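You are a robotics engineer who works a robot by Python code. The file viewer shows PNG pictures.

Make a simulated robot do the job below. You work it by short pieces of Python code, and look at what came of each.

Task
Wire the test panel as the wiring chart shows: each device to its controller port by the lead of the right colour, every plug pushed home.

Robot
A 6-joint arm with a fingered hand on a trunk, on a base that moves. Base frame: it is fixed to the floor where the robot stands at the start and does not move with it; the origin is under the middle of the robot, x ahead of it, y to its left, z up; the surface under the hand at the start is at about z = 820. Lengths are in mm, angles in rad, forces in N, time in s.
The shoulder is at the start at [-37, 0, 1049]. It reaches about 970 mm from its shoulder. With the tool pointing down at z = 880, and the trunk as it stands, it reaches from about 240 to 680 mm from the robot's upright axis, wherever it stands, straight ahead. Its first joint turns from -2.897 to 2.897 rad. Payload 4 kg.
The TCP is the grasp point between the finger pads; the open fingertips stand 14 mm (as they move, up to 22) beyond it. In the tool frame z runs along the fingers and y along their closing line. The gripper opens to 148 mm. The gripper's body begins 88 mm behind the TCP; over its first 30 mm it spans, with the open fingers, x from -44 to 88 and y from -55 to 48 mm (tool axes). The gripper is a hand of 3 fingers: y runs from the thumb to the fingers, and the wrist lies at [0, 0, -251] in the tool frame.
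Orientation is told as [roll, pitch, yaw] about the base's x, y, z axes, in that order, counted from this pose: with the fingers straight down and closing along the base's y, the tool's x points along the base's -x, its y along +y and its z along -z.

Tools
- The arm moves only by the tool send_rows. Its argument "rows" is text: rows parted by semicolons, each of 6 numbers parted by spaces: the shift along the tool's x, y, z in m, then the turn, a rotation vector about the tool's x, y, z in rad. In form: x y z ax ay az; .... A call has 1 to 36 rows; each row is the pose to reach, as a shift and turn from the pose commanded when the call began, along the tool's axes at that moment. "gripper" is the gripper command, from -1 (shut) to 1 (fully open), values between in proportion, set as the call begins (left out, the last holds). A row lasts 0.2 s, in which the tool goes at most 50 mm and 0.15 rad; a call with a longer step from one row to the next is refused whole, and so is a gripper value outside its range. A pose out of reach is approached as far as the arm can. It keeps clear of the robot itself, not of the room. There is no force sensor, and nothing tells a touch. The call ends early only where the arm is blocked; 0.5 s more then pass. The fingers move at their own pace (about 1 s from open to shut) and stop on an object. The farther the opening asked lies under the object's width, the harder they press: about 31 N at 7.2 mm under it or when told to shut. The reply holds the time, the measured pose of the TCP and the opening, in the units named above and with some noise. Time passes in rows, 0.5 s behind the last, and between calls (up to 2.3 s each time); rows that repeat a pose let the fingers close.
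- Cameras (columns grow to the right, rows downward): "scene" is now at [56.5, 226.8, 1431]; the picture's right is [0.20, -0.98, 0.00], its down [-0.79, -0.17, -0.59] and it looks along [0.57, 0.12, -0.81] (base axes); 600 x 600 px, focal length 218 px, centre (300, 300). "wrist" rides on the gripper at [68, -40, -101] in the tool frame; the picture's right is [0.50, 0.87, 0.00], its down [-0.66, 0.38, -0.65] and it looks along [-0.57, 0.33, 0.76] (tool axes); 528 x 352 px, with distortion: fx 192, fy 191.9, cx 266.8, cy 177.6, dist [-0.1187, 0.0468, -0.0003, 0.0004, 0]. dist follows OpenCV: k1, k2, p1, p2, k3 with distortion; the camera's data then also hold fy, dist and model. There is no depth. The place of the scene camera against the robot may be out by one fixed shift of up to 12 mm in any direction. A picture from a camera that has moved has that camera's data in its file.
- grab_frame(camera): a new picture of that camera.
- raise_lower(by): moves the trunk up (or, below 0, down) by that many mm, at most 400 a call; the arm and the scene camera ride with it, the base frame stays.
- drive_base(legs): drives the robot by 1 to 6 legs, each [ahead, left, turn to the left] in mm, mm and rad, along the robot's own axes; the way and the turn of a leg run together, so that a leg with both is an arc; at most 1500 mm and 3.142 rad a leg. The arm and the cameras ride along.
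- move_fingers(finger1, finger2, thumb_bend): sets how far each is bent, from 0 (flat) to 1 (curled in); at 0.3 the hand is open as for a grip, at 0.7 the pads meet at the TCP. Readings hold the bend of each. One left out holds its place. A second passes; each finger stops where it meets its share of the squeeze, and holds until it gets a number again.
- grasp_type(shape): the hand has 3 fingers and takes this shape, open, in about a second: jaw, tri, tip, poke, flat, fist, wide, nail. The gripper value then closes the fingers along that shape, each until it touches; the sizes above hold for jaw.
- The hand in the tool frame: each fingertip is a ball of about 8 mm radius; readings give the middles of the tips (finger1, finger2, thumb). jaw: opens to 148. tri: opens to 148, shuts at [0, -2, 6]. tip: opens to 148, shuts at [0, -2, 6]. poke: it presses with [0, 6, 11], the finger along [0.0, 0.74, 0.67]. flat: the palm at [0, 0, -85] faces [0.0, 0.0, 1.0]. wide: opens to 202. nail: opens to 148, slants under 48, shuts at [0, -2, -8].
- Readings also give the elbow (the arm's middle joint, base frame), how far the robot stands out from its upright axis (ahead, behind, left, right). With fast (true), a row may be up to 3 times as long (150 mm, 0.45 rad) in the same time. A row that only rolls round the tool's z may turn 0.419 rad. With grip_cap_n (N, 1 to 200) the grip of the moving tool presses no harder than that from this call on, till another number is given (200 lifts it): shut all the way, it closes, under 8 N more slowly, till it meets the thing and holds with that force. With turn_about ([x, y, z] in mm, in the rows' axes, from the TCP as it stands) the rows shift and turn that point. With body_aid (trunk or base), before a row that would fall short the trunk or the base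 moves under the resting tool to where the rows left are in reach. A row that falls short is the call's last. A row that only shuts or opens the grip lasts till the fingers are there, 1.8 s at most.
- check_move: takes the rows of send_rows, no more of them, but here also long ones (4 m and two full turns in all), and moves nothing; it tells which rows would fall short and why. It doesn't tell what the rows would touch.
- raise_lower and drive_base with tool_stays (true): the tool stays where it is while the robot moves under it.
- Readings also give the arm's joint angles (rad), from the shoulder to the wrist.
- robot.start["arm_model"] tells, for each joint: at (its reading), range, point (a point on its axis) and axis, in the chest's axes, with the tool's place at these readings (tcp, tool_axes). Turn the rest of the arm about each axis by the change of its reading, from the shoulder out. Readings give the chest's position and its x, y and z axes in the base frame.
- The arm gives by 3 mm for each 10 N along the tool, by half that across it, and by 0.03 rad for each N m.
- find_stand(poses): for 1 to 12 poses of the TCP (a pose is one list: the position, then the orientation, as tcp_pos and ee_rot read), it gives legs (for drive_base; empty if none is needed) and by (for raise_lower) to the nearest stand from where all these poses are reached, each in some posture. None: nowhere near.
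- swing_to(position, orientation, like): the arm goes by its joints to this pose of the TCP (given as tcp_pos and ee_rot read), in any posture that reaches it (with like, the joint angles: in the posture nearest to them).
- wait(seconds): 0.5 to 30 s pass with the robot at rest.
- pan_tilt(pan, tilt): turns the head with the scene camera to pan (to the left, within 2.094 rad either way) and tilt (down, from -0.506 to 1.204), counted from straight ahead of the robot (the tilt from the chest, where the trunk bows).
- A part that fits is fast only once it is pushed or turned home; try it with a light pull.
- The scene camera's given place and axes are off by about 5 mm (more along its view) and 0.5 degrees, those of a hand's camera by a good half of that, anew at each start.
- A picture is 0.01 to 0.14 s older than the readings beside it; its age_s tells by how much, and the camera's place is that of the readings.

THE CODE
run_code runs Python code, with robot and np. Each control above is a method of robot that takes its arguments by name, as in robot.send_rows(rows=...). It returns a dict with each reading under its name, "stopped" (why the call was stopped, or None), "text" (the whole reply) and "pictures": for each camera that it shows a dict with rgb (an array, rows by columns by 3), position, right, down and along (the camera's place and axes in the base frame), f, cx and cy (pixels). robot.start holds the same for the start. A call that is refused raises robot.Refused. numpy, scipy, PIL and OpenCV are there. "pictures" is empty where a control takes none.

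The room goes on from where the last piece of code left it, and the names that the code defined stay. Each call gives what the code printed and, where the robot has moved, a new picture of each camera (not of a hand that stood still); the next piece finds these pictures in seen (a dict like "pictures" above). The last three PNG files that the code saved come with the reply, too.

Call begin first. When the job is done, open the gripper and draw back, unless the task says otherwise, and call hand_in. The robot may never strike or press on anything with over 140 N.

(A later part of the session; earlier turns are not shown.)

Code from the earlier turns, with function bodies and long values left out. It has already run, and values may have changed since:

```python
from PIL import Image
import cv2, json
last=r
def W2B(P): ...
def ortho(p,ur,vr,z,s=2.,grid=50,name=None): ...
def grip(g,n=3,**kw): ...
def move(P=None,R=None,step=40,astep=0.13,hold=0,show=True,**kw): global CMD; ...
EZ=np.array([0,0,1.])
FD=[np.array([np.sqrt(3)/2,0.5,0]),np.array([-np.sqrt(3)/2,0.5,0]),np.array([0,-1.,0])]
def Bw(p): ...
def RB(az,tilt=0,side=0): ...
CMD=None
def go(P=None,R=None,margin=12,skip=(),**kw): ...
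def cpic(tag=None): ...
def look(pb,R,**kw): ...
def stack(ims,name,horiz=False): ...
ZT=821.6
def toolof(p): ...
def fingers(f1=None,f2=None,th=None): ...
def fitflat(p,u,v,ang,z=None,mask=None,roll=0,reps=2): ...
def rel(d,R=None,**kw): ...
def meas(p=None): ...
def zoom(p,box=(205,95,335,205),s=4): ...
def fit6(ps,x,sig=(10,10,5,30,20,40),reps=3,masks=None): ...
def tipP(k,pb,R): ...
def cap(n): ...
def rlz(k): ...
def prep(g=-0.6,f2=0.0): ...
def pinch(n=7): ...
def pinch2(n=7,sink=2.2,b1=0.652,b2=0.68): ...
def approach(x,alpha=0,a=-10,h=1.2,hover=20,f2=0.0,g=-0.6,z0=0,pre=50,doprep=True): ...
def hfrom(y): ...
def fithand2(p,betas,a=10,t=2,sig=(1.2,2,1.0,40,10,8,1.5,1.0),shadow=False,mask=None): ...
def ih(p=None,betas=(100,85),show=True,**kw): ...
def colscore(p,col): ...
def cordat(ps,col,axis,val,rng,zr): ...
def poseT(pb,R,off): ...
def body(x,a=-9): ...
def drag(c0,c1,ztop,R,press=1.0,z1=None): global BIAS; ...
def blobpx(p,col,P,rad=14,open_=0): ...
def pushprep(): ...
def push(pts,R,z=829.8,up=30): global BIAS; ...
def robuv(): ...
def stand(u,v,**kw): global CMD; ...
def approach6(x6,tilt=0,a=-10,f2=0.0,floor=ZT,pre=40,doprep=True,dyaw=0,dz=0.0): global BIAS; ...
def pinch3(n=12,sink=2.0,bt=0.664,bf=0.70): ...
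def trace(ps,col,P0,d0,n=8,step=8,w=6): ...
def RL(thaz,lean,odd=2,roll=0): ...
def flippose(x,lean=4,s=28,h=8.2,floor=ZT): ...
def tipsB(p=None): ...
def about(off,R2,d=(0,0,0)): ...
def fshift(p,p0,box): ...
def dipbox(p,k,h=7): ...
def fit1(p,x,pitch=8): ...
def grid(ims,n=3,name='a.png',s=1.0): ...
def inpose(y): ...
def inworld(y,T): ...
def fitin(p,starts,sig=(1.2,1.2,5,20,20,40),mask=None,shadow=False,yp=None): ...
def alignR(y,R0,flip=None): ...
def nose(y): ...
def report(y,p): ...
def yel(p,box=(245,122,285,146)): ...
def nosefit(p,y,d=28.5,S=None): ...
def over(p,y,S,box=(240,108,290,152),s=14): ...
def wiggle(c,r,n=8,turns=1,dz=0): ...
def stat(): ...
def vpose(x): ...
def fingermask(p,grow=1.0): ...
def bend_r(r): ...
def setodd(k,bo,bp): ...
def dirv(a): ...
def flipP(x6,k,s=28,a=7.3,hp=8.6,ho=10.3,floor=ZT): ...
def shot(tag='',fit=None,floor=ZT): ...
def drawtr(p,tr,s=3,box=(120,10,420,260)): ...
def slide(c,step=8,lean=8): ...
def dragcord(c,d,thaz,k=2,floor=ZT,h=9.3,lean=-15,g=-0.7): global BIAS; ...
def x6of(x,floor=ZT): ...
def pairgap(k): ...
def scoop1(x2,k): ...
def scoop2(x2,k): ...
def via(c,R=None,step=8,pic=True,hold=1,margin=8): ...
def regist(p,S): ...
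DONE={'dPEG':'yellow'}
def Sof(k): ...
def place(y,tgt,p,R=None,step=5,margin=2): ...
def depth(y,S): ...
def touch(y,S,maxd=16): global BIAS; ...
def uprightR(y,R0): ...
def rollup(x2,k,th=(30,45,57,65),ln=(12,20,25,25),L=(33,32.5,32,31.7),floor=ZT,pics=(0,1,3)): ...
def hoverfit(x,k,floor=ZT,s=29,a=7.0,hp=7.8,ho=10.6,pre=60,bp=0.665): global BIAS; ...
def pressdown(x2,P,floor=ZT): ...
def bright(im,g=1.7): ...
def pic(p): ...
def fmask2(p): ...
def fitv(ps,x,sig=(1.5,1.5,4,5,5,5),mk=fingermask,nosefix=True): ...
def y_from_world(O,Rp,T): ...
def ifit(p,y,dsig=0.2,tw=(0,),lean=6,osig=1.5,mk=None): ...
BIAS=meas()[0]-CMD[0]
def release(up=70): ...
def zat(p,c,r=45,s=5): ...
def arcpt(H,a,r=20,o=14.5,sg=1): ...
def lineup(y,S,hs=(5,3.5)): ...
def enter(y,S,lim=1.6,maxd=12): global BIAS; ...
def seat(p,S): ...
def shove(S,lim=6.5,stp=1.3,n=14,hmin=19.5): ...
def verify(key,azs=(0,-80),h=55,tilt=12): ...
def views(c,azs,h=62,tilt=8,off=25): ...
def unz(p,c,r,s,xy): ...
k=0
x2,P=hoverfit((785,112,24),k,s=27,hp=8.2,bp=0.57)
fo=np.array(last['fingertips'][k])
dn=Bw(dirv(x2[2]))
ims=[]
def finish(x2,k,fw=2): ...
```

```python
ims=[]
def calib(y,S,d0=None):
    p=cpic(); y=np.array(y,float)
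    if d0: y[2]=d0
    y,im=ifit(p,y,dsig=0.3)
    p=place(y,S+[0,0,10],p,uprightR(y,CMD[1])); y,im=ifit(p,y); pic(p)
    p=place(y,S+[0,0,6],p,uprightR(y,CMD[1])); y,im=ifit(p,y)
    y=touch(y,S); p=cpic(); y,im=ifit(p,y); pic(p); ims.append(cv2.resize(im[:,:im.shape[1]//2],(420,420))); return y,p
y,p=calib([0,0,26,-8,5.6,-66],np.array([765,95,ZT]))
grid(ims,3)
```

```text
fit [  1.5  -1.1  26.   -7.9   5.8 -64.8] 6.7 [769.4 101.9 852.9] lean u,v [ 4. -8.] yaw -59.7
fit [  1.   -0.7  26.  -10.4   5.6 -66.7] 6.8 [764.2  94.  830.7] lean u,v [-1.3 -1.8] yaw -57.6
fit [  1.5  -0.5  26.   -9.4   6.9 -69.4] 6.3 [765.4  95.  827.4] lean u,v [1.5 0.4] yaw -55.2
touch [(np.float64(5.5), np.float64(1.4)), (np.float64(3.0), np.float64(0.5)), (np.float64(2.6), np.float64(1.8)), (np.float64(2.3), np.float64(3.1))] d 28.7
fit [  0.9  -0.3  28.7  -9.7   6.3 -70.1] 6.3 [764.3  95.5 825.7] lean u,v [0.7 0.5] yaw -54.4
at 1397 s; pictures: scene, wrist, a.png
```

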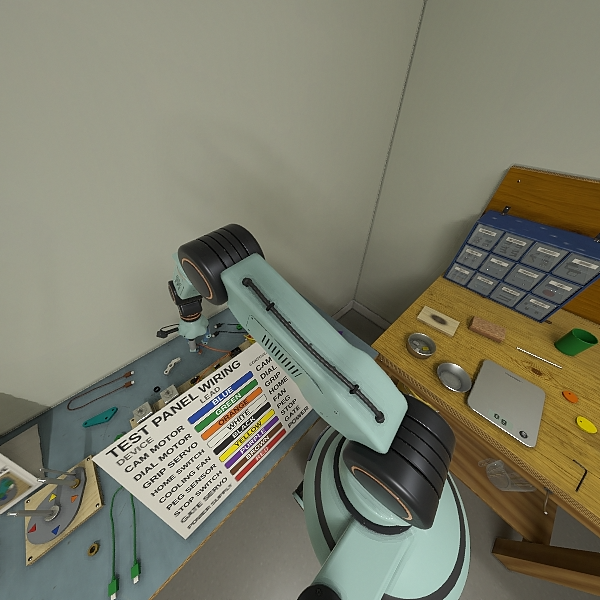

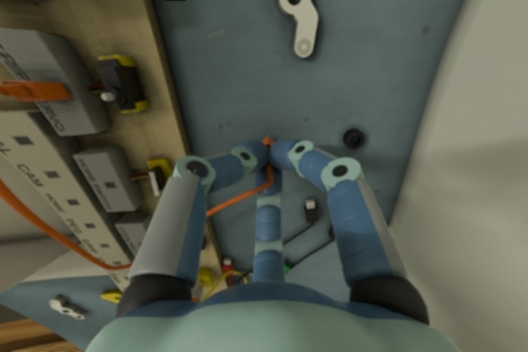

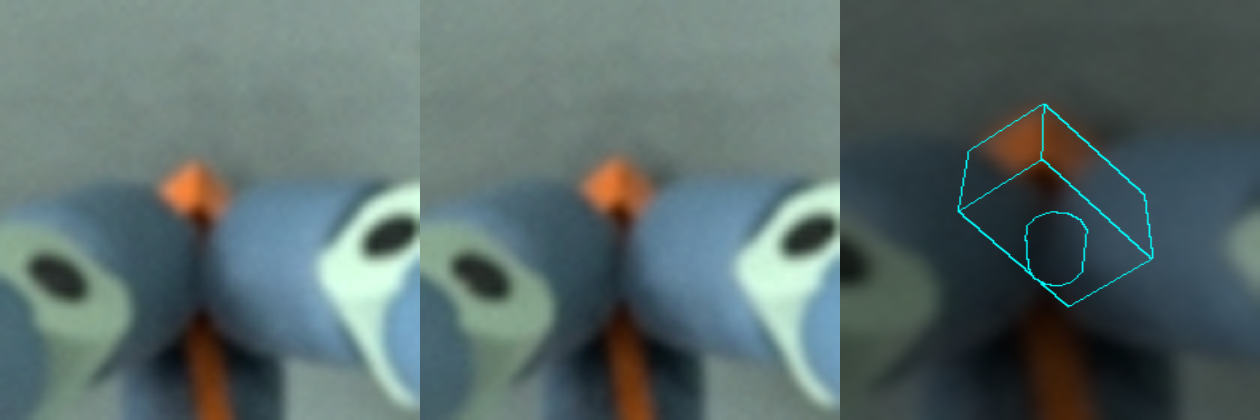

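```python
ims=[]
S=Sof('cGRIP')
def wide(p): ims.append(cv2.resize(p['rgb'],None,fx=1.5,fy=1.5,interpolation=cv2.INTER_CUBIC))
rel([0,0,110],step=10,show=False); p=cpic(); wide(p)
R=alignR(y,CMD[1])
p=place(y,np.array([690,20,950]),p,R,step=10); wide(p)
p=place(y,np.array([620,0,930]),p,R,step=10); wide(p)
p=place(y,S+[0,0,45],p,R,step=10); wide(p); y,im=ifit(p,y,tw=(0,-15,15))
grid(ims,2)
```

```text
fit [  1.1  -0.1  28.7 -11.6   6.3 -66.8] 8.5 [574.8  -1.1 896.7] lean u,v [ 0.4 -1.6] yaw -3.1
at 1407 s; pictures: scene, wrist, a.png
```

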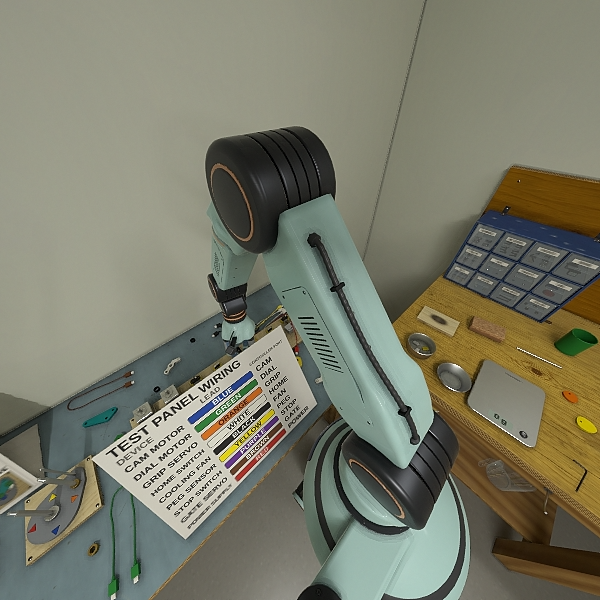

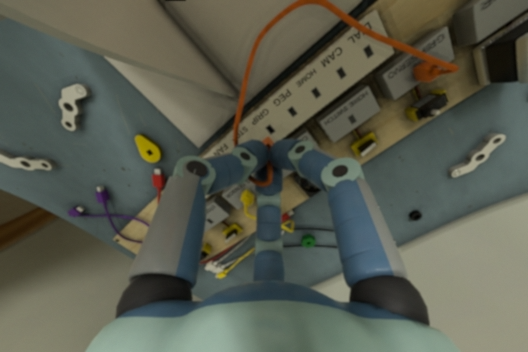

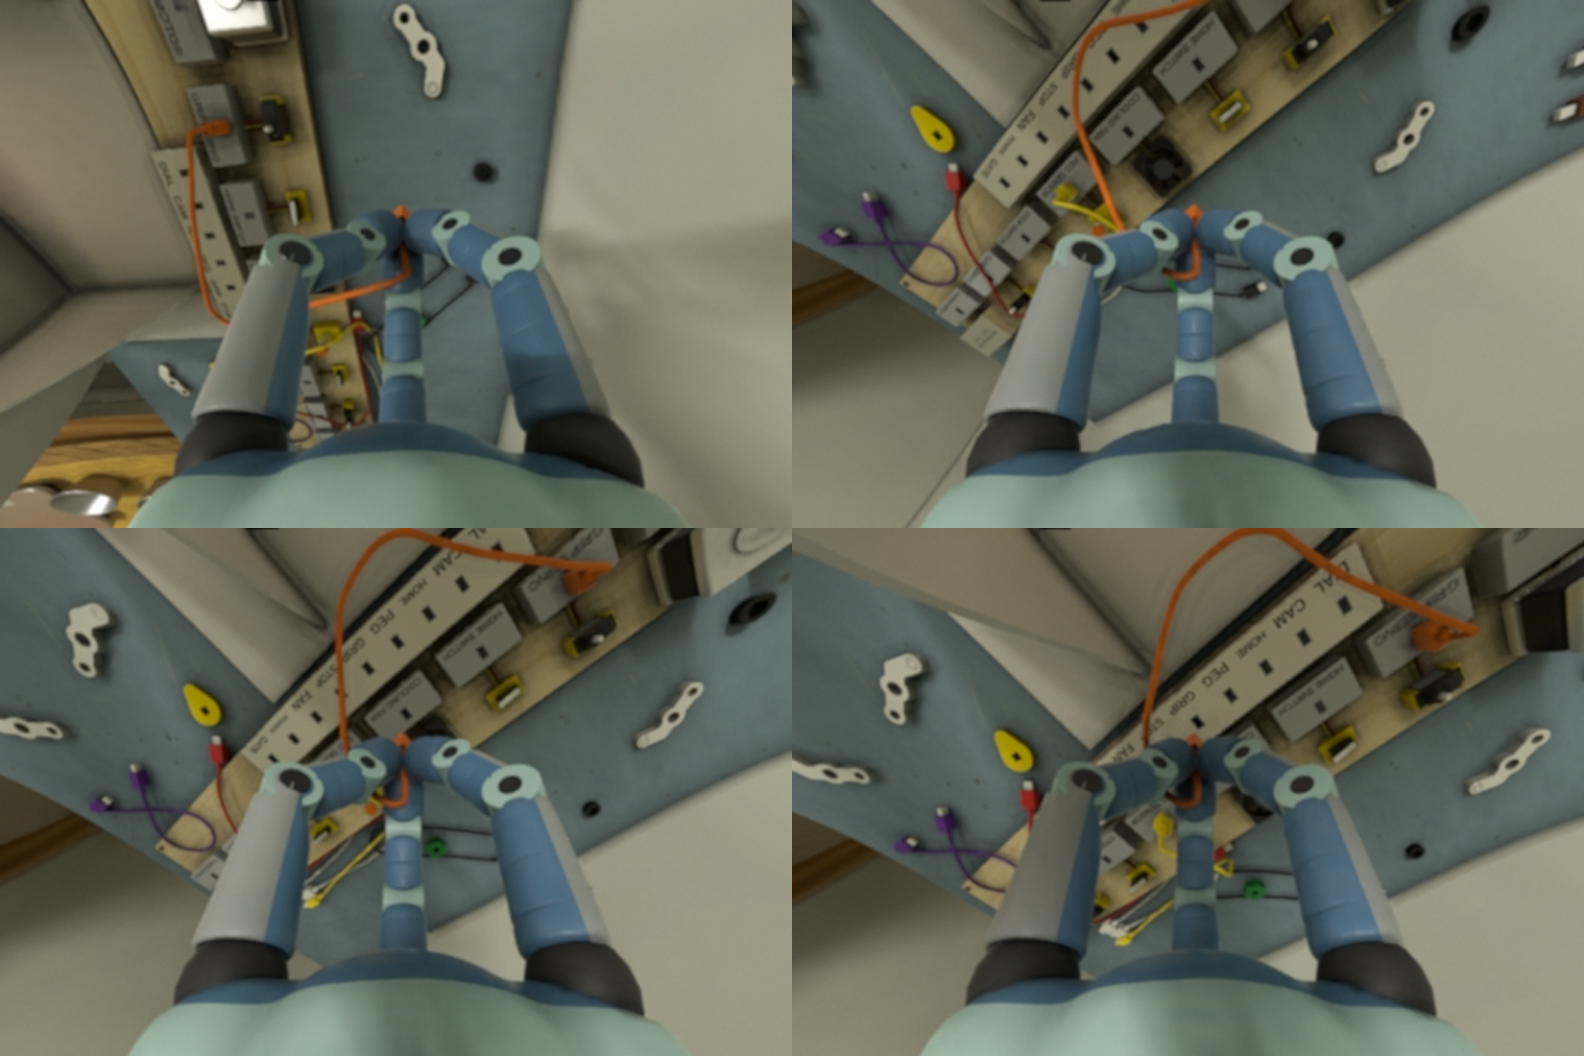

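```python
ims=[]
p=place(y,S+[0,0,12],p); y,im=ifit(p,y)
y,o,p=lineup(y,S)
BX=(245,118,295,162)
ims.append(cv2.resize(bright(over(p,y,S+o,box=BX),1.3),(560,490)))
n,er,p=enter(y,S+o); ims.append(cv2.resize(bright(over(p,y,S+o,box=BX),1.3),(560,490)))
grid(ims,3)
```

```text
fit [  0.1   0.1  28.7  -5.1   5.3 -68.2] 8.1 [571.1   3.  865.4] lean u,v [-3.5  5.4] yaw 1.2
fit [  0.6   0.1  28.7  -8.2   6.2 -73.2] 14.7 [577.3  -0.7 857.6] lean u,v [ 2.2 -2.1] yaw 5.1
reg [ 1.2 -0.8  0. ] 4
fit [  0.9   0.2  28.7  -9.9   4.4 -69.7] 8.3 [572.8  -1.3 855.4] lean u,v [-1.2 -2.1] yaw -3.5
reg [0.3 0.  0. ] 4
enter [(0.7, -0.3), (-0.0, 0.4), (-0.3, 1.7)] xy [-1.3 -1.6]
at 1413 s; pictures: scene, wrist, a.png
```

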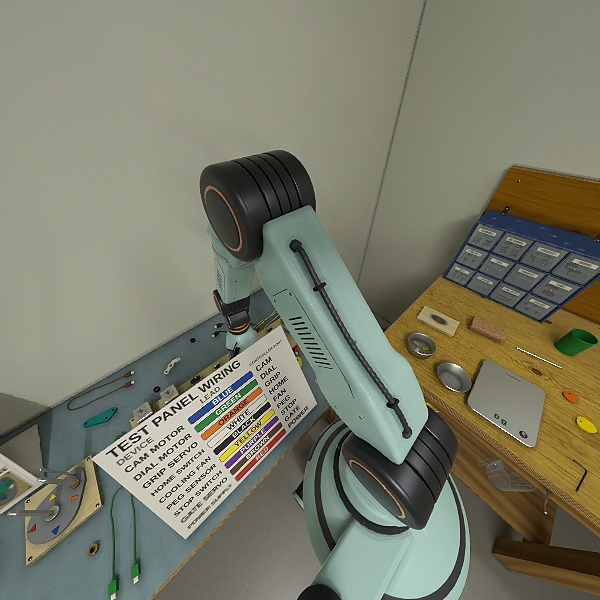

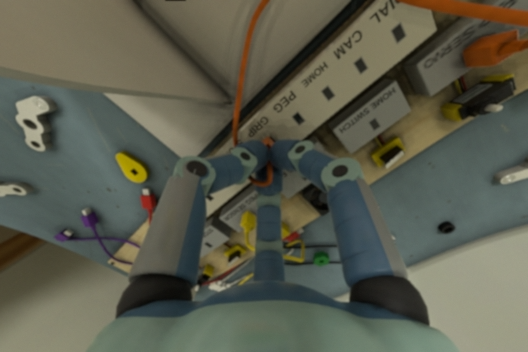

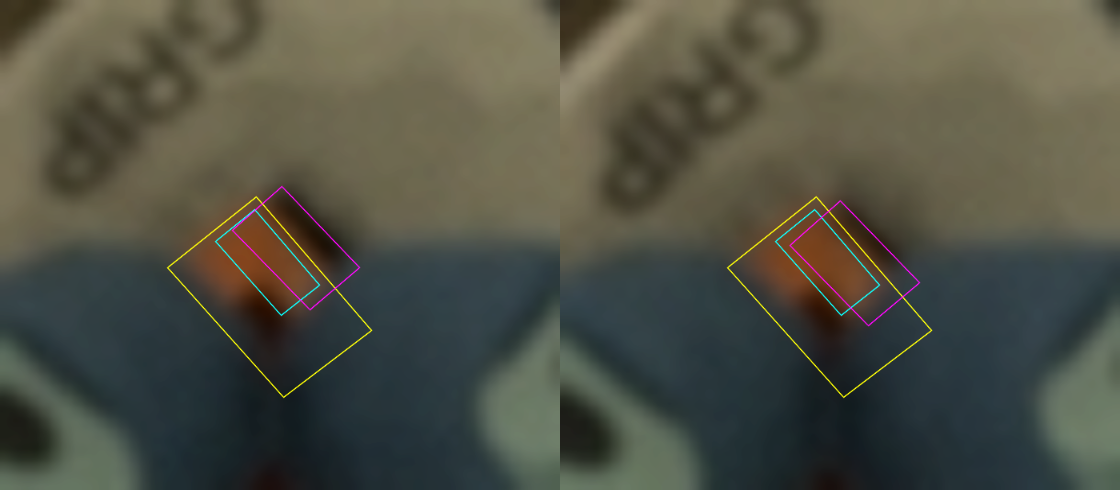

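```python
def hop(y,S,off=(0,0),R=None,h=2.0):
    n,er,p=depth(y,S); rel([0,0,max(er[2],0)+h-min(n[2],0)+0.5],step=3,hold=1,show=False)
    for i in range(3):
        p=cpic(); Pt,Rt=toolof(p); n=W2B(Pt+Rt@nose(y))-S; n[2]=depth(y,S)[0][2]; d=np.array([off[0],off[1],h])-n
        if i and np.abs(d[:2]).max()<0.5: break
        go(*about(nose(y),CMD[1] if R is None else R,Bw(d*[0.8,0.8,0.8])),step=2,hold=2,show=False,margin=-3)
    print('hop to',np.round(n,1)); return enter(y,S)
ims=[]
y=np.array([0.9,0,28.7,-9.8,5.6,-69])
n,er,p=hop(y,S+o,R=alignR(y,CMD[1])); ims.append(cv2.resize(bright(over(p,y,S+o,box=BX),1.3),(560,490))); print(regist(p,S))
grid(ims,3)
```

```text
hop to [-0.   0.9  1.9]
enter [(1.2, 0.6), (-0.6, 0.3), (-0.8, 1.7)] xy [ 0.1 -0.6]
(array([ 0.8, -0.4,  0. ]), 4)
at 1417 s; pictures: scene, wrist, a.png
```

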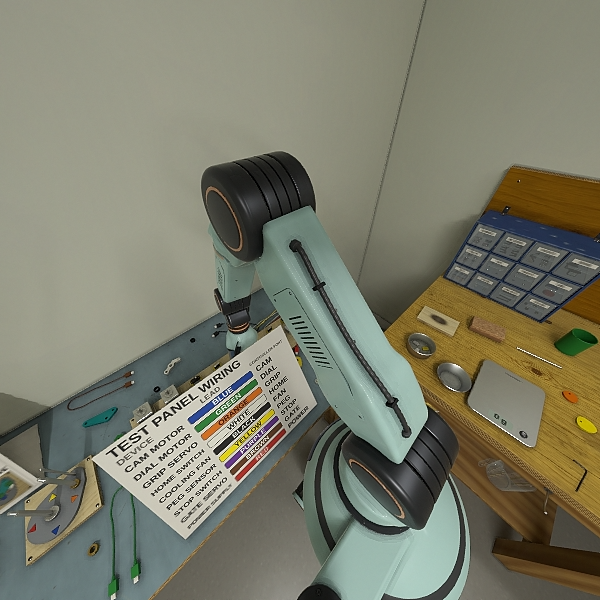

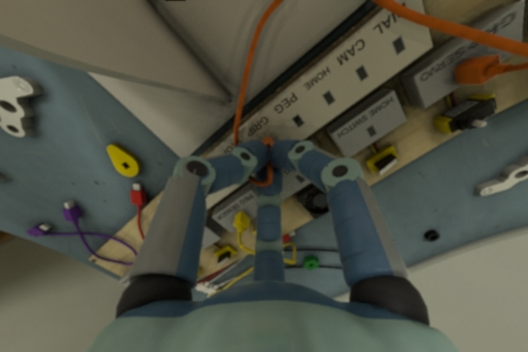

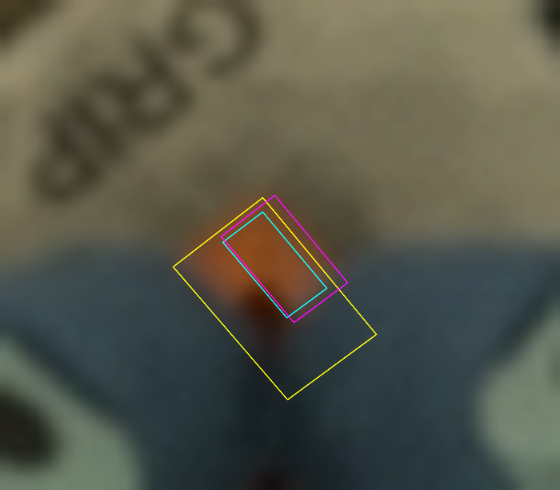

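```python
ims=[]
for i in range(2):
    wiggle((0,0),1.5,n=6,dz=-0.8); n,er,p=depth(y,S+o); print(np.round(n,1),np.round(er,1)); ims.append(cv2.resize(bright(over(p,y,S+o,box=BX),1.3),(560,490)))
    if n[2]<-2.2: break
y1,im=ifit(p,y,lean=4,osig=0.8)
grid(ims,3)
```

```text
[-0.1 -0.4 -2. ] [-0.3  0.2  1.3]
[ 0.  -0.2 -2.4] [-0.1  0.4  1.6]
fit [  0.7   0.2  28.7  -9.8   6.6 -66.8] 5.1 [574.2   0.2 850.8] lean u,v [0.8 0.2] yaw -2.5
at 1421 s; pictures: scene, wrist, a.png
```

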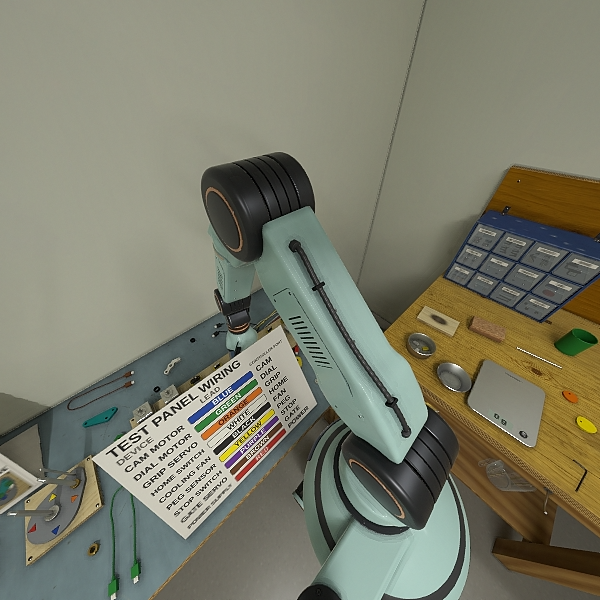

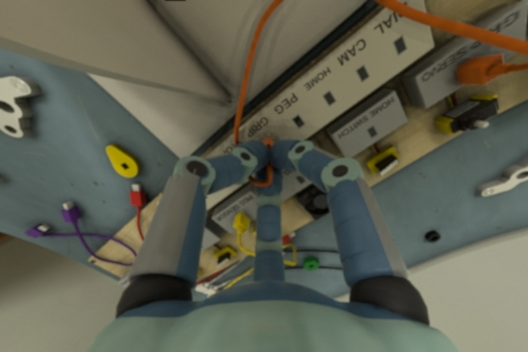

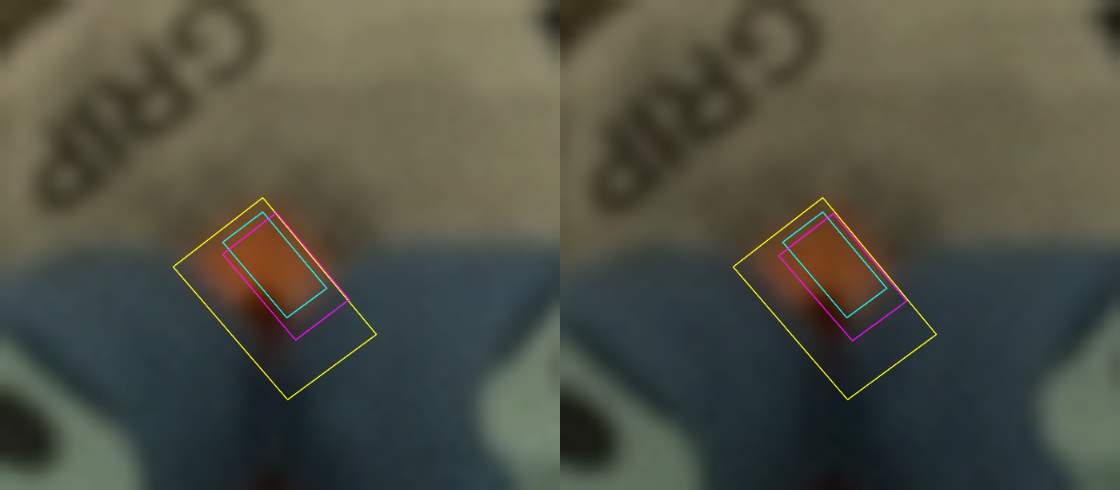

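```python
ims=[]
h,er,p=shove(S,n=18); x,im=seat(p,S); pic(p)
grid(ims,4)
```

```text
shove [(34.2, 2.9), (32.9, 2.9), (31.6, 2.9), (30.5, 3.1), (30.1, 3.9), (28.3, 3.5), (26.3, 2.8), (25.9, 3.7), (25.2, 4.3), (24.9, 5.3), (25.3, 7.0)] er [0.9 0.5 7. ]
shoulder h 0.8 off [0.  0.1] ang [-0.9 -1.4 -0.9] e 5.8 ring h 25.7
at 1427 s; pictures: scene, wrist, a.png
```

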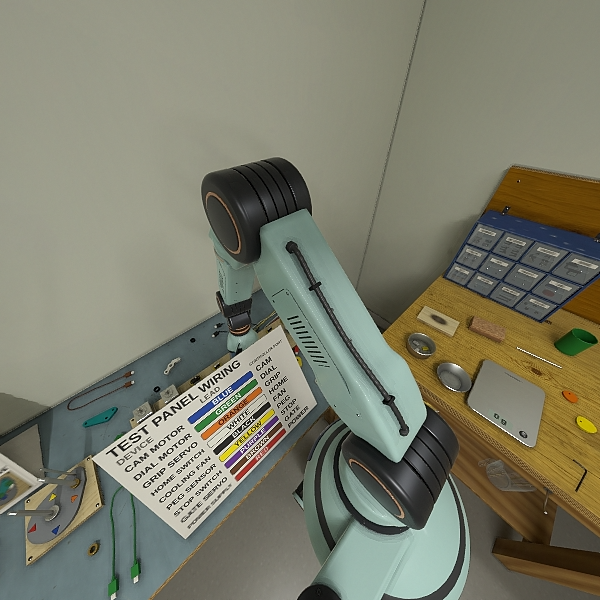

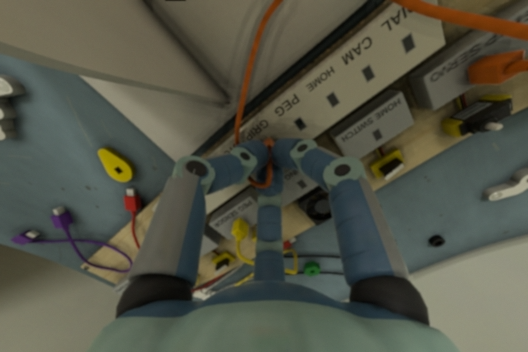

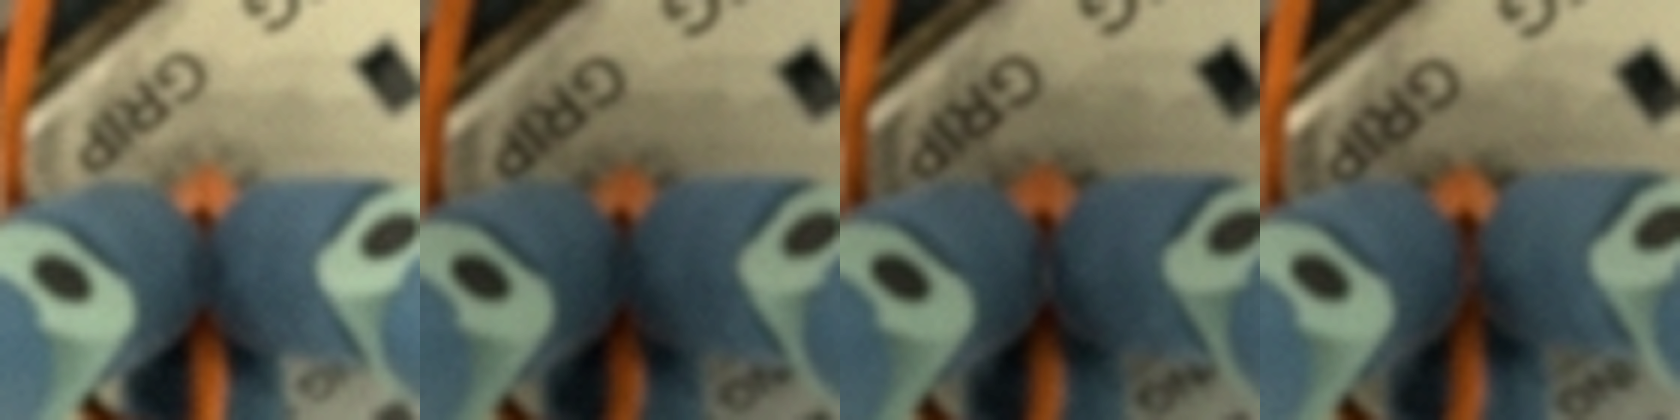

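```python
release(up=70); DONE['cGRIP']='orange'
p1=look([640,0,990],RB(0,-8)); p2=look([760,-180,1000],RB(0,0))
Image.fromarray(cv2.resize(p1['rgb'],None,fx=2.5,fy=2.5,interpolation=cv2.INTER_CUBIC)).save('a.png')
p3=look([740,-190,960],RB(-100,0))
stack([ortho(q,(600,900),(-400,100),ZT+3,s=2.4) for q in (p2,p3)],'b.png')
```

```text
at 1440 s; pictures: scene, wrist, a.png, b.png
```

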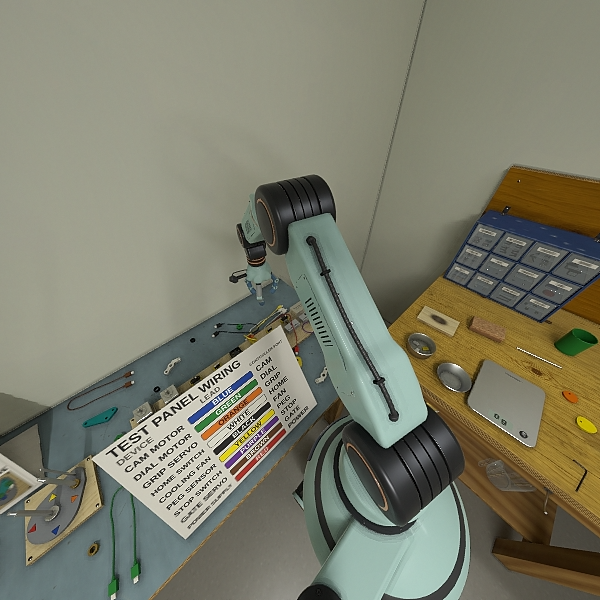

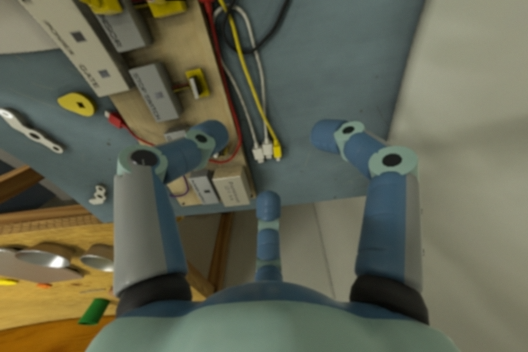

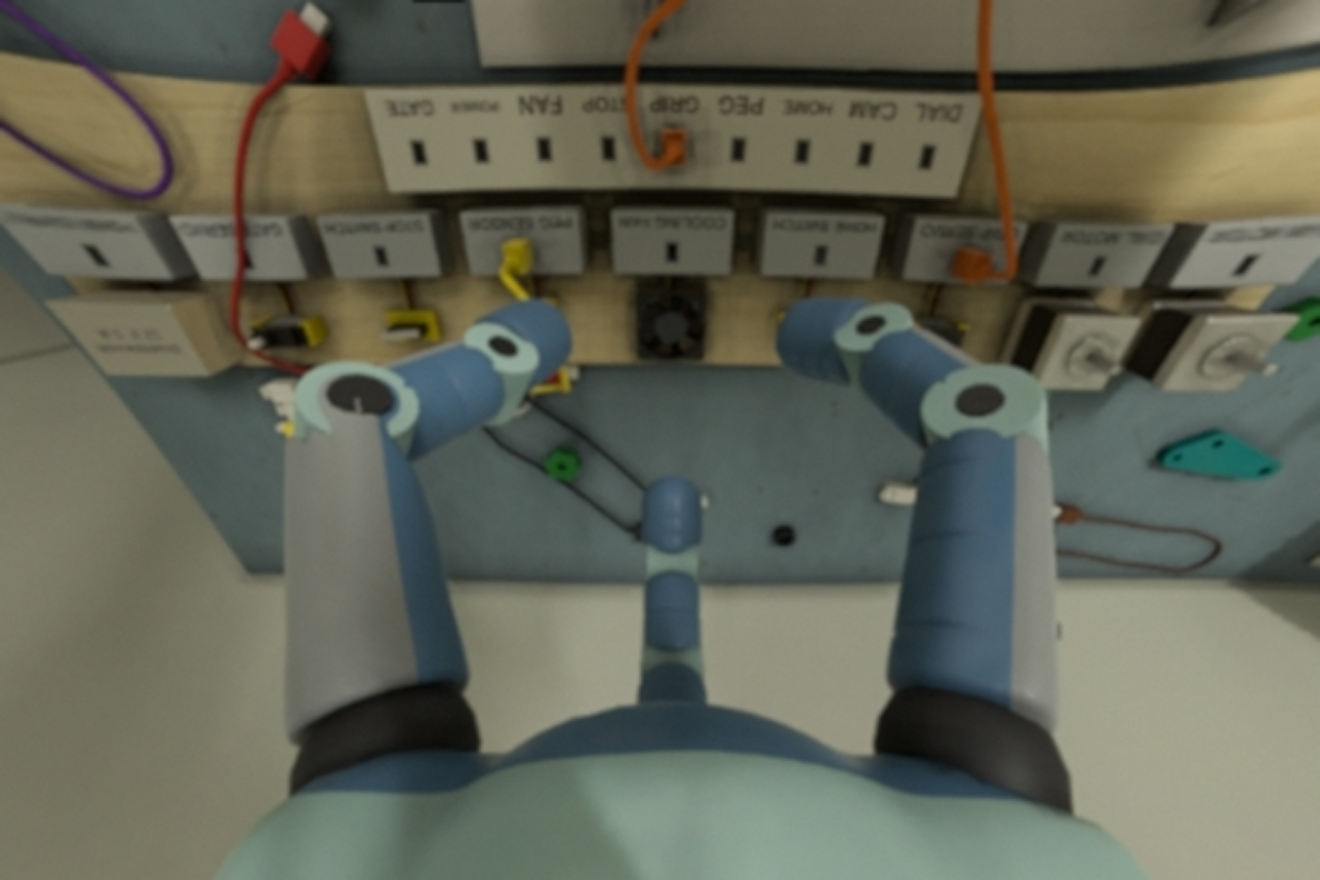

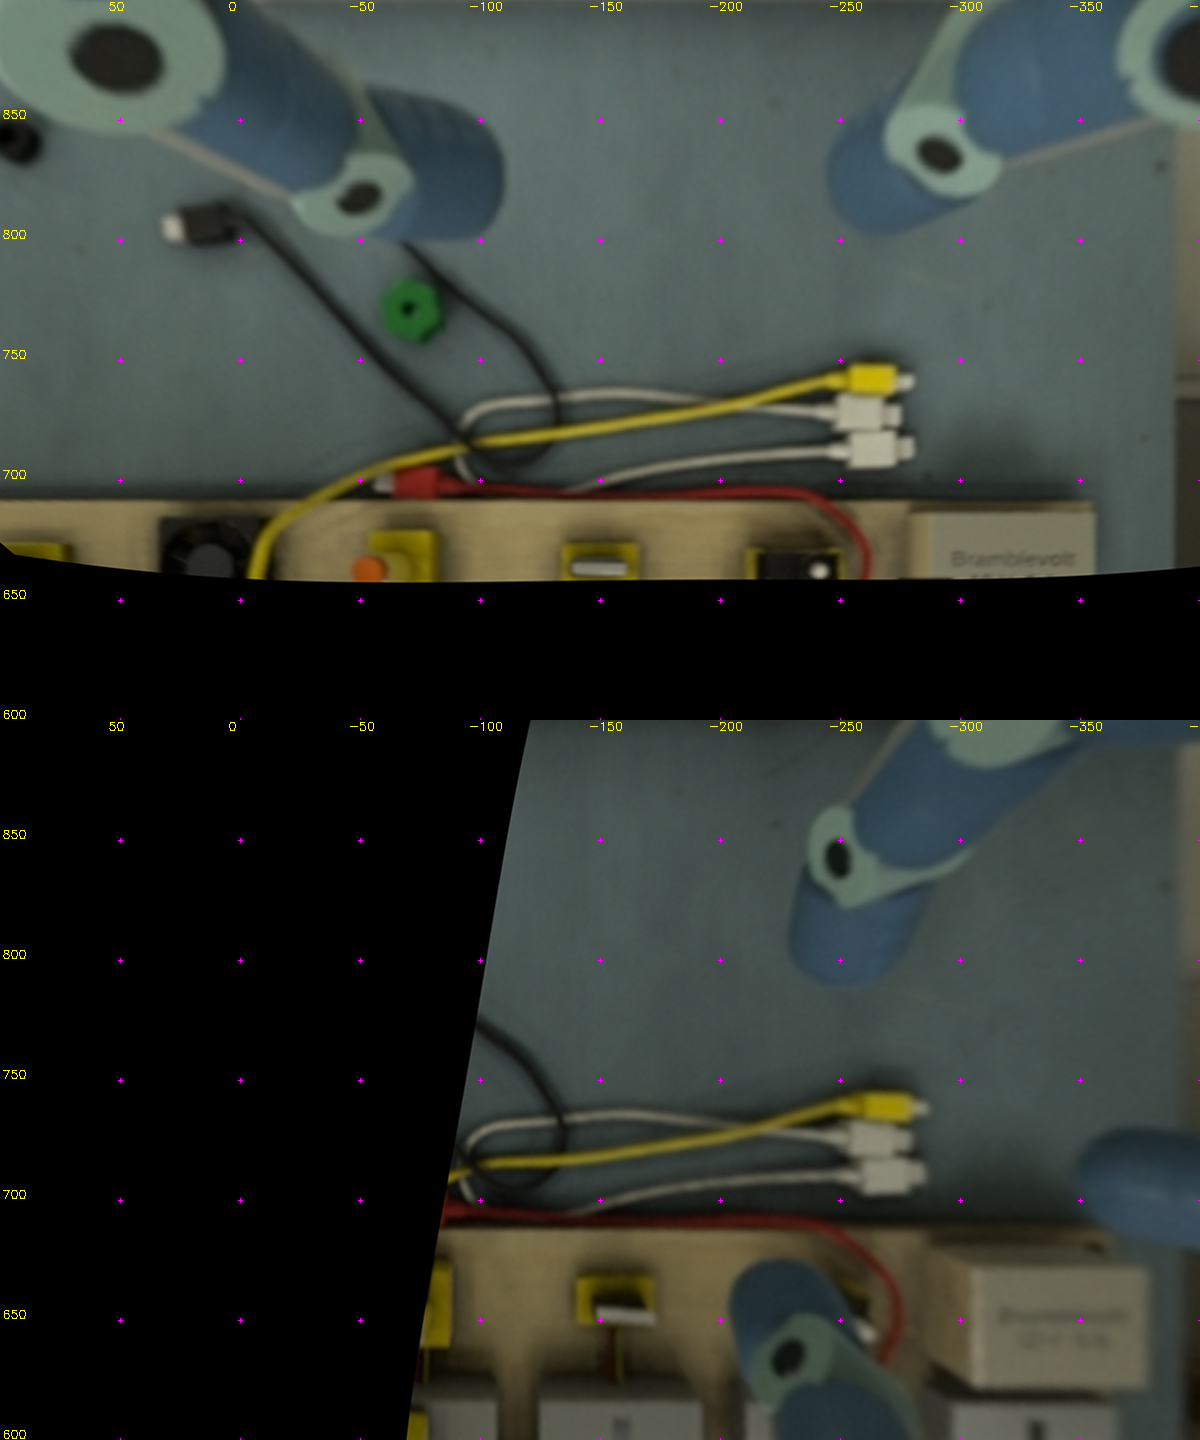

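```python
ps=views([735,-255,ZT],(0,-90,70),h=70)
stack([ortho(q,(680,790),(-310,-170),ZT+4,s=4,grid=20) for q in ps],'a.png',True)
x,e,im=fitflat(ps[0],741,-273,-90,roll=90,mask=fingermask(ps[0]),reps=3); print(x,e)
for u,v in ((727,-266),(713,-272)):
    print(fitflat(ps[0],u,v,-90,mask=fingermask(ps[0]),reps=3)[:2])
```

```text
[ 740.  -269.6  -92.5] 20.550149952254852
(array([ 725.8, -264.5,  -97.4]), np.float64(25.080697066306673))
(array([ 712.1, -270.7,  -89.1]), np.float64(15.487089895183328))
at 1451 s; pictures: scene, wrist, a.png
```

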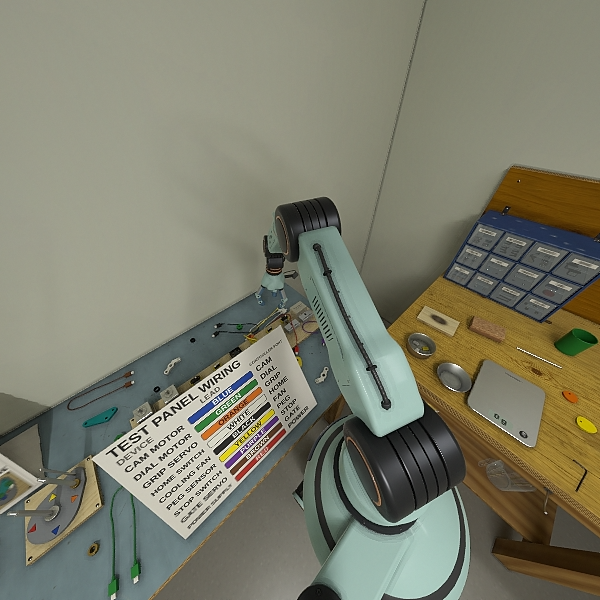

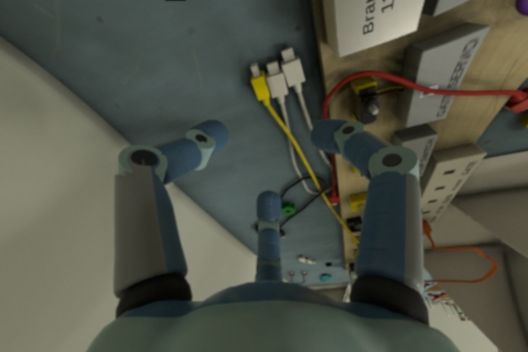

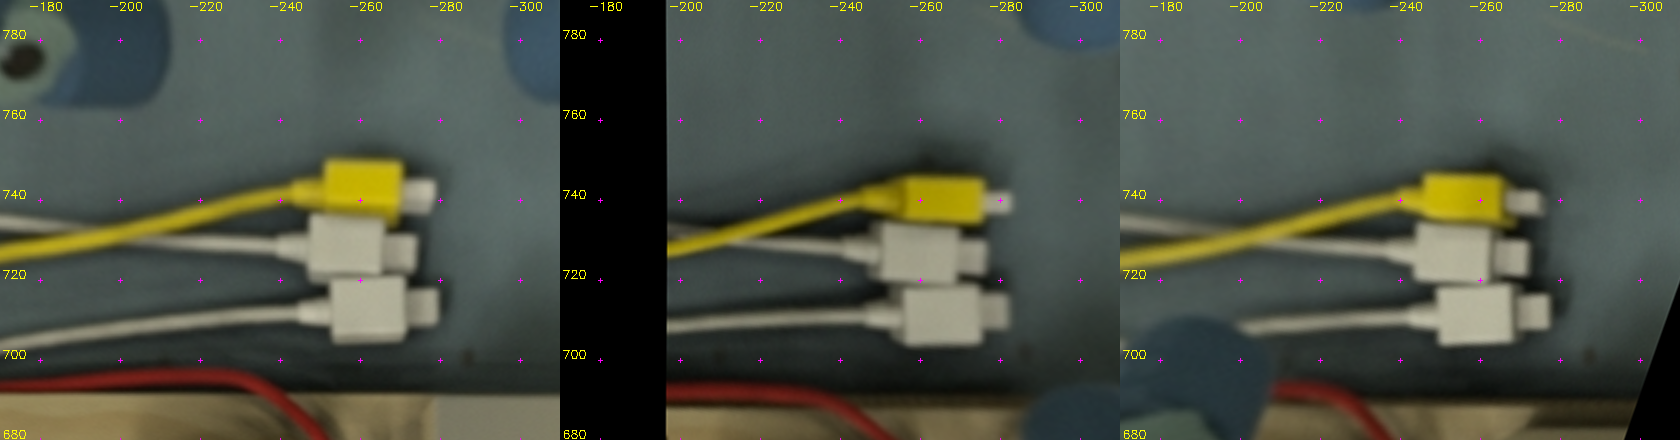

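```python
def sweep(pts,thaz,k=2,lean=-12,bk=0.64,bo=0.5,floor=ZT,step=3,up=35,picat=(),margin=-3):
    """pts: (u,v,h) of the pushing tip"""
    global BIAS
    R=RL(thaz,lean,k); pts=[np.array(c,float)+[0,0,floor] for c in pts]
    off=FD[k]*np.interp(bk,[0.3,0.55,0.65,0.70],[82,36,17,8])+EZ*6
    go(poseT(pts[0]+[0,0,50],R,off),R,show=False,margin=4,grip_cap_n=200); setodd(k,bk,bo)
    go(tipP(k,pts[0]+[0,0,10],R),R,step=15,hold=2,show=False,margin=2); BIAS=meas()[0]-CMD[0]
    for i,c in enumerate(pts):
        go(tipP(k,c,R),R,step=step,hold=1 if i==0 or i in picat else 0,show=False,margin=margin)
        if i==0 or i in picat: p=cpic(); print('tip',np.round(tipsB(p)[k]-[0,0,floor],1)); ims.append(zat(p,c,50,4.5))
    rel([0,0,up],step=10,show=False)
ims=[]
sweep([(722,-256,17.0),(738,-256,16.5),(745,-255,9.5),(782,-250,9.2)],172,picat=(1,2,3))
ps=views([775,-245,ZT],(20,),h=70)
ims.append(cv2.resize(ortho(ps[0],(680,830),(-320,-170),ZT+4,s=3,grid=20),(450,450)))
grid(ims,3)
```

```text
tip [ 722.3 -255.5   17.9]
tip [ 737.3 -256.6   17.2]
tip [ 743.8 -254.7    7.6]
tip [ 784.3 -250.2   13.3]
at 1469 s; pictures: scene, wrist, a.png
```

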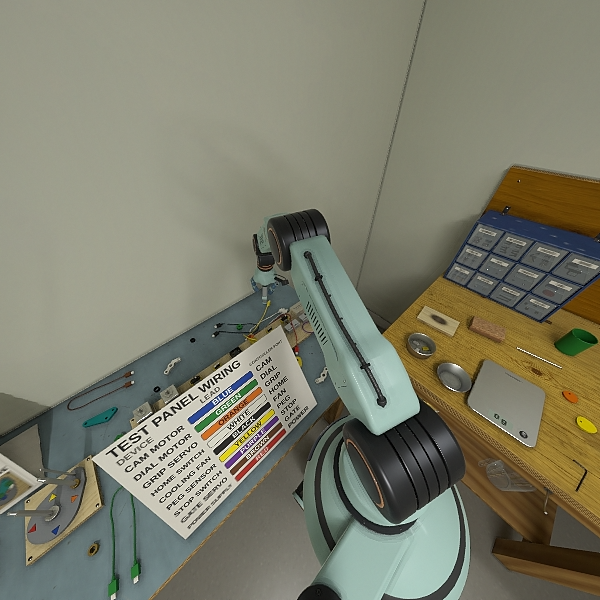

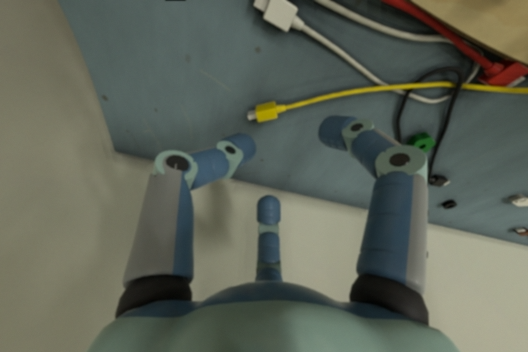

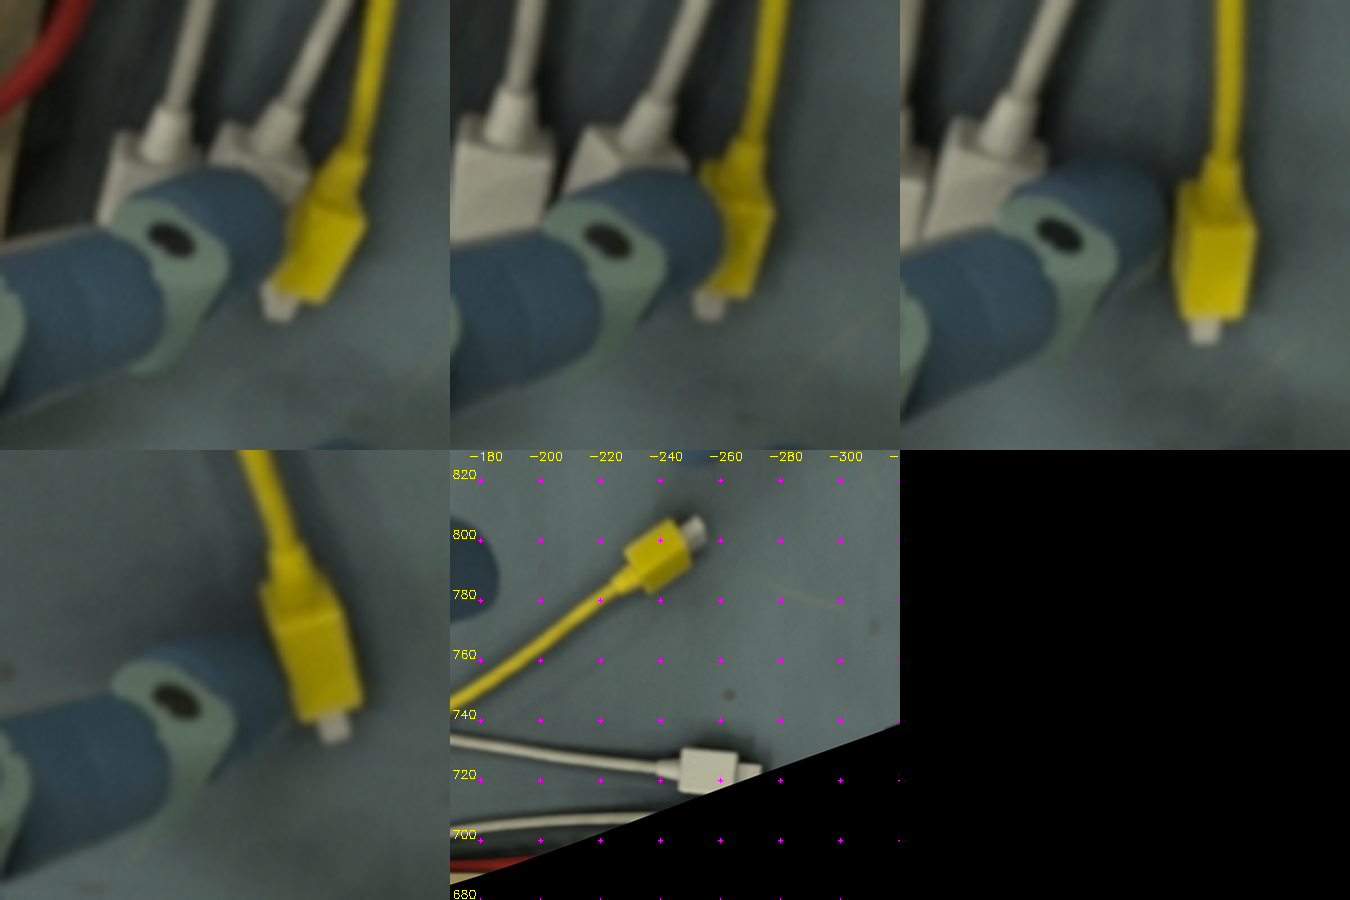

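```python
def hoverfit(x,k,floor=ZT,s=None,a=None,hp=8.0,ho=None,pre=60,bp=0.655,roll=0):
    s=s or 27.5; a=a or (7.0 if roll==0 else 9.5); ho=ho or (10.6 if roll==0 else 15.0); zc=floor+(4.3 if roll==0 else 6.9)
    P,R,bo,lean=flipP(x6of(x,floor),k,s,a,hp,ho,floor)
    if pre: go(P+[0,0,pre],R,show=False,margin=5)
    grip(-0.65,3,grip_cap_n=200); setodd(k,bo,bp)
    go(P+[0,0,32],R,hold=2,show=False,margin=4); p=cpic()
    x2,e,im=fitflat(p,*x,z=zc,mask=fingermask(p),reps=3,roll=roll); print('fit',np.round(x2,1),round(e,1)); ims.append(cv2.resize(im[:,:im.shape[1]//2],(550,450)))
    P,R,bo,lean=flipP(x6of(x2,floor),k,s,a,hp,ho,floor)
    Pt,Rt=toolof(p); d=P-Pt; d[2]=P[2]-meas(p)[0][2]
    go(CMD[0]+d+[0,0,6],R,step=10,hold=3,show=False,margin=-2); return x2,P
def pressdown(x2,P,floor=ZT,roll=0):
    p=cpic(); Pt=meas(p)[0]; d=P-Pt; print('resid',np.round(W2B(d),1)); 
    rel([d[0]*0.5,d[1]*0.5,d[2]],step=1.5,hold=1,show=False,grip_cap_n=10)
    p=cpic(); ims.append(zoom(p,(210,105,320,195),5)); x6=fit6([p],[*x2[:2],floor+(4.2 if roll==0 else 6.5),x2[2],12,roll],sig=(3,3,.2,4,10,2 if roll==0 else 8),reps=2)[0]
    T=tipsB(p); dv=dirv(x2[2]); print('down h',np.round(T[:,2]-floor,1),'slide %.1f pitch %.0f roll %.0f'%((x6[:2]-x2[:2])@dv[:2],x6[4],x6[5]),'tips along',np.round((T[:,:2]-x6[:2])@dv[:2],1),'lat',np.round((T[:,:2]-x6[:2])@[-dv[1],dv[0]],1)); return x6
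ims=[]; k=2
x2,P=hoverfit((797,-246,-57),k,roll=90)
x6=pressdown(x2,P,roll=90)
grid(ims,3)
```

```text
fit [ 798.4 -246.8  -55.9] 7.1
resid [-0.4 -0.1 -5.6]
down h [ 7.6  7.8 15.7] slide 1.0 pitch -1 roll 93 tips along [-31.5 -31.1  10. ] lat [-13.3  16.7   1.6]
at 1477 s; pictures: scene, wrist, a.png
```

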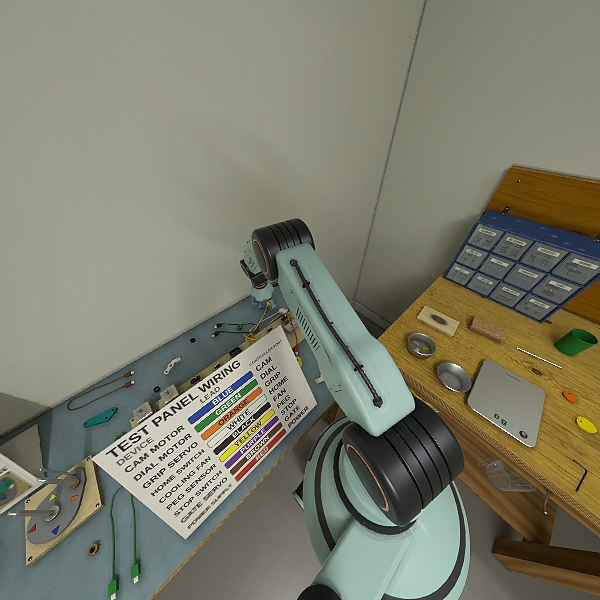

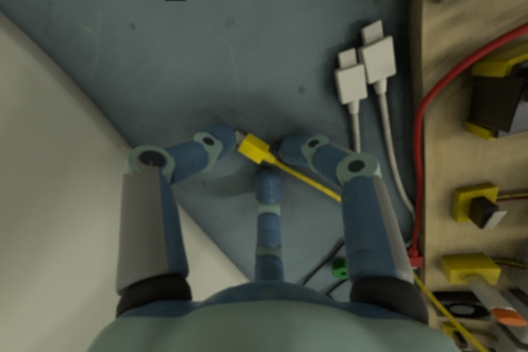

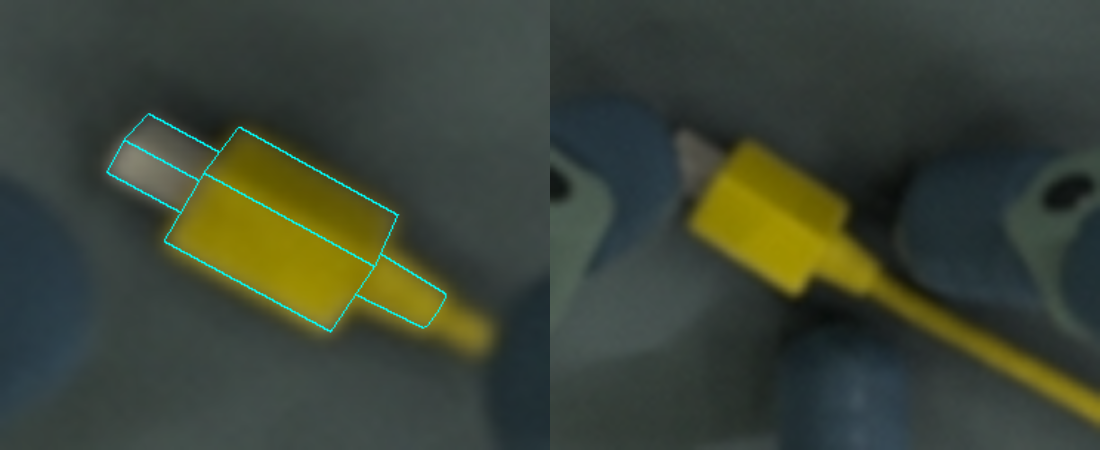

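```python
ims=[]
def flipfit(x2,roll=0,floor=ZT):
    p=cpic(); out=[]
    for pt in (0,15,25):
        x6,e,im=fit6([p],[*x2[:2],floor+(4.2 if roll==0 else 6.6),x2[2],pt,roll],sig=(3,3,.2,4,15,2 if roll==0 else 8),reps=2); out.append((e,x6,im[0]))
    out.sort(key=lambda o:o[0]); e,x6,im=out[0]; T=tipsB(p); dv=dirv(x2[2])
    print([(round(o[0],1),round(o[1][4])) for o in out],'h',np.round(T[:,2]-floor,1),'slide %.1f'%((x6[:2]-x2[:2])@dv[:2]),'along',np.round((T[:,:2]-x6[:2])@dv[:2],1),'lat',np.round((T[:,:2]-x6[:2])@[-dv[1],dv[0]],1))
    ims.append(cv2.resize(im[:,:im.shape[1]//2],(550,450))); return x6
x6=flipfit(x2,90)
m=-FD[k]*4.7+EZ*6
move(*about(m,RL(x2[2],8,k),Bw(dirv(x2[2]))*-1.5+[0,0,0.5]),astep=0.02,step=1,hold=2,show=False)
x6=flipfit(x2,90)
grid(ims,3)
```

```text
[(np.float64(7.7), -2), (np.float64(8.5), -2), (np.float64(16.6), 31)] h [ 7.6  7.8 15.7] slide 1.4 along [-31.9 -31.6   9.6] lat [-12.9  17.1   2. ]
[(np.float64(9.0), 10), (np.float64(9.1), 8), (np.float64(9.2), 8)] h [ 9.7  8.4 13. ] slide -2.2 along [-30.1 -30.5  12.6] lat [-14.9  15.7   1.1]
at 1479 s; pictures: scene, wrist, a.png
```

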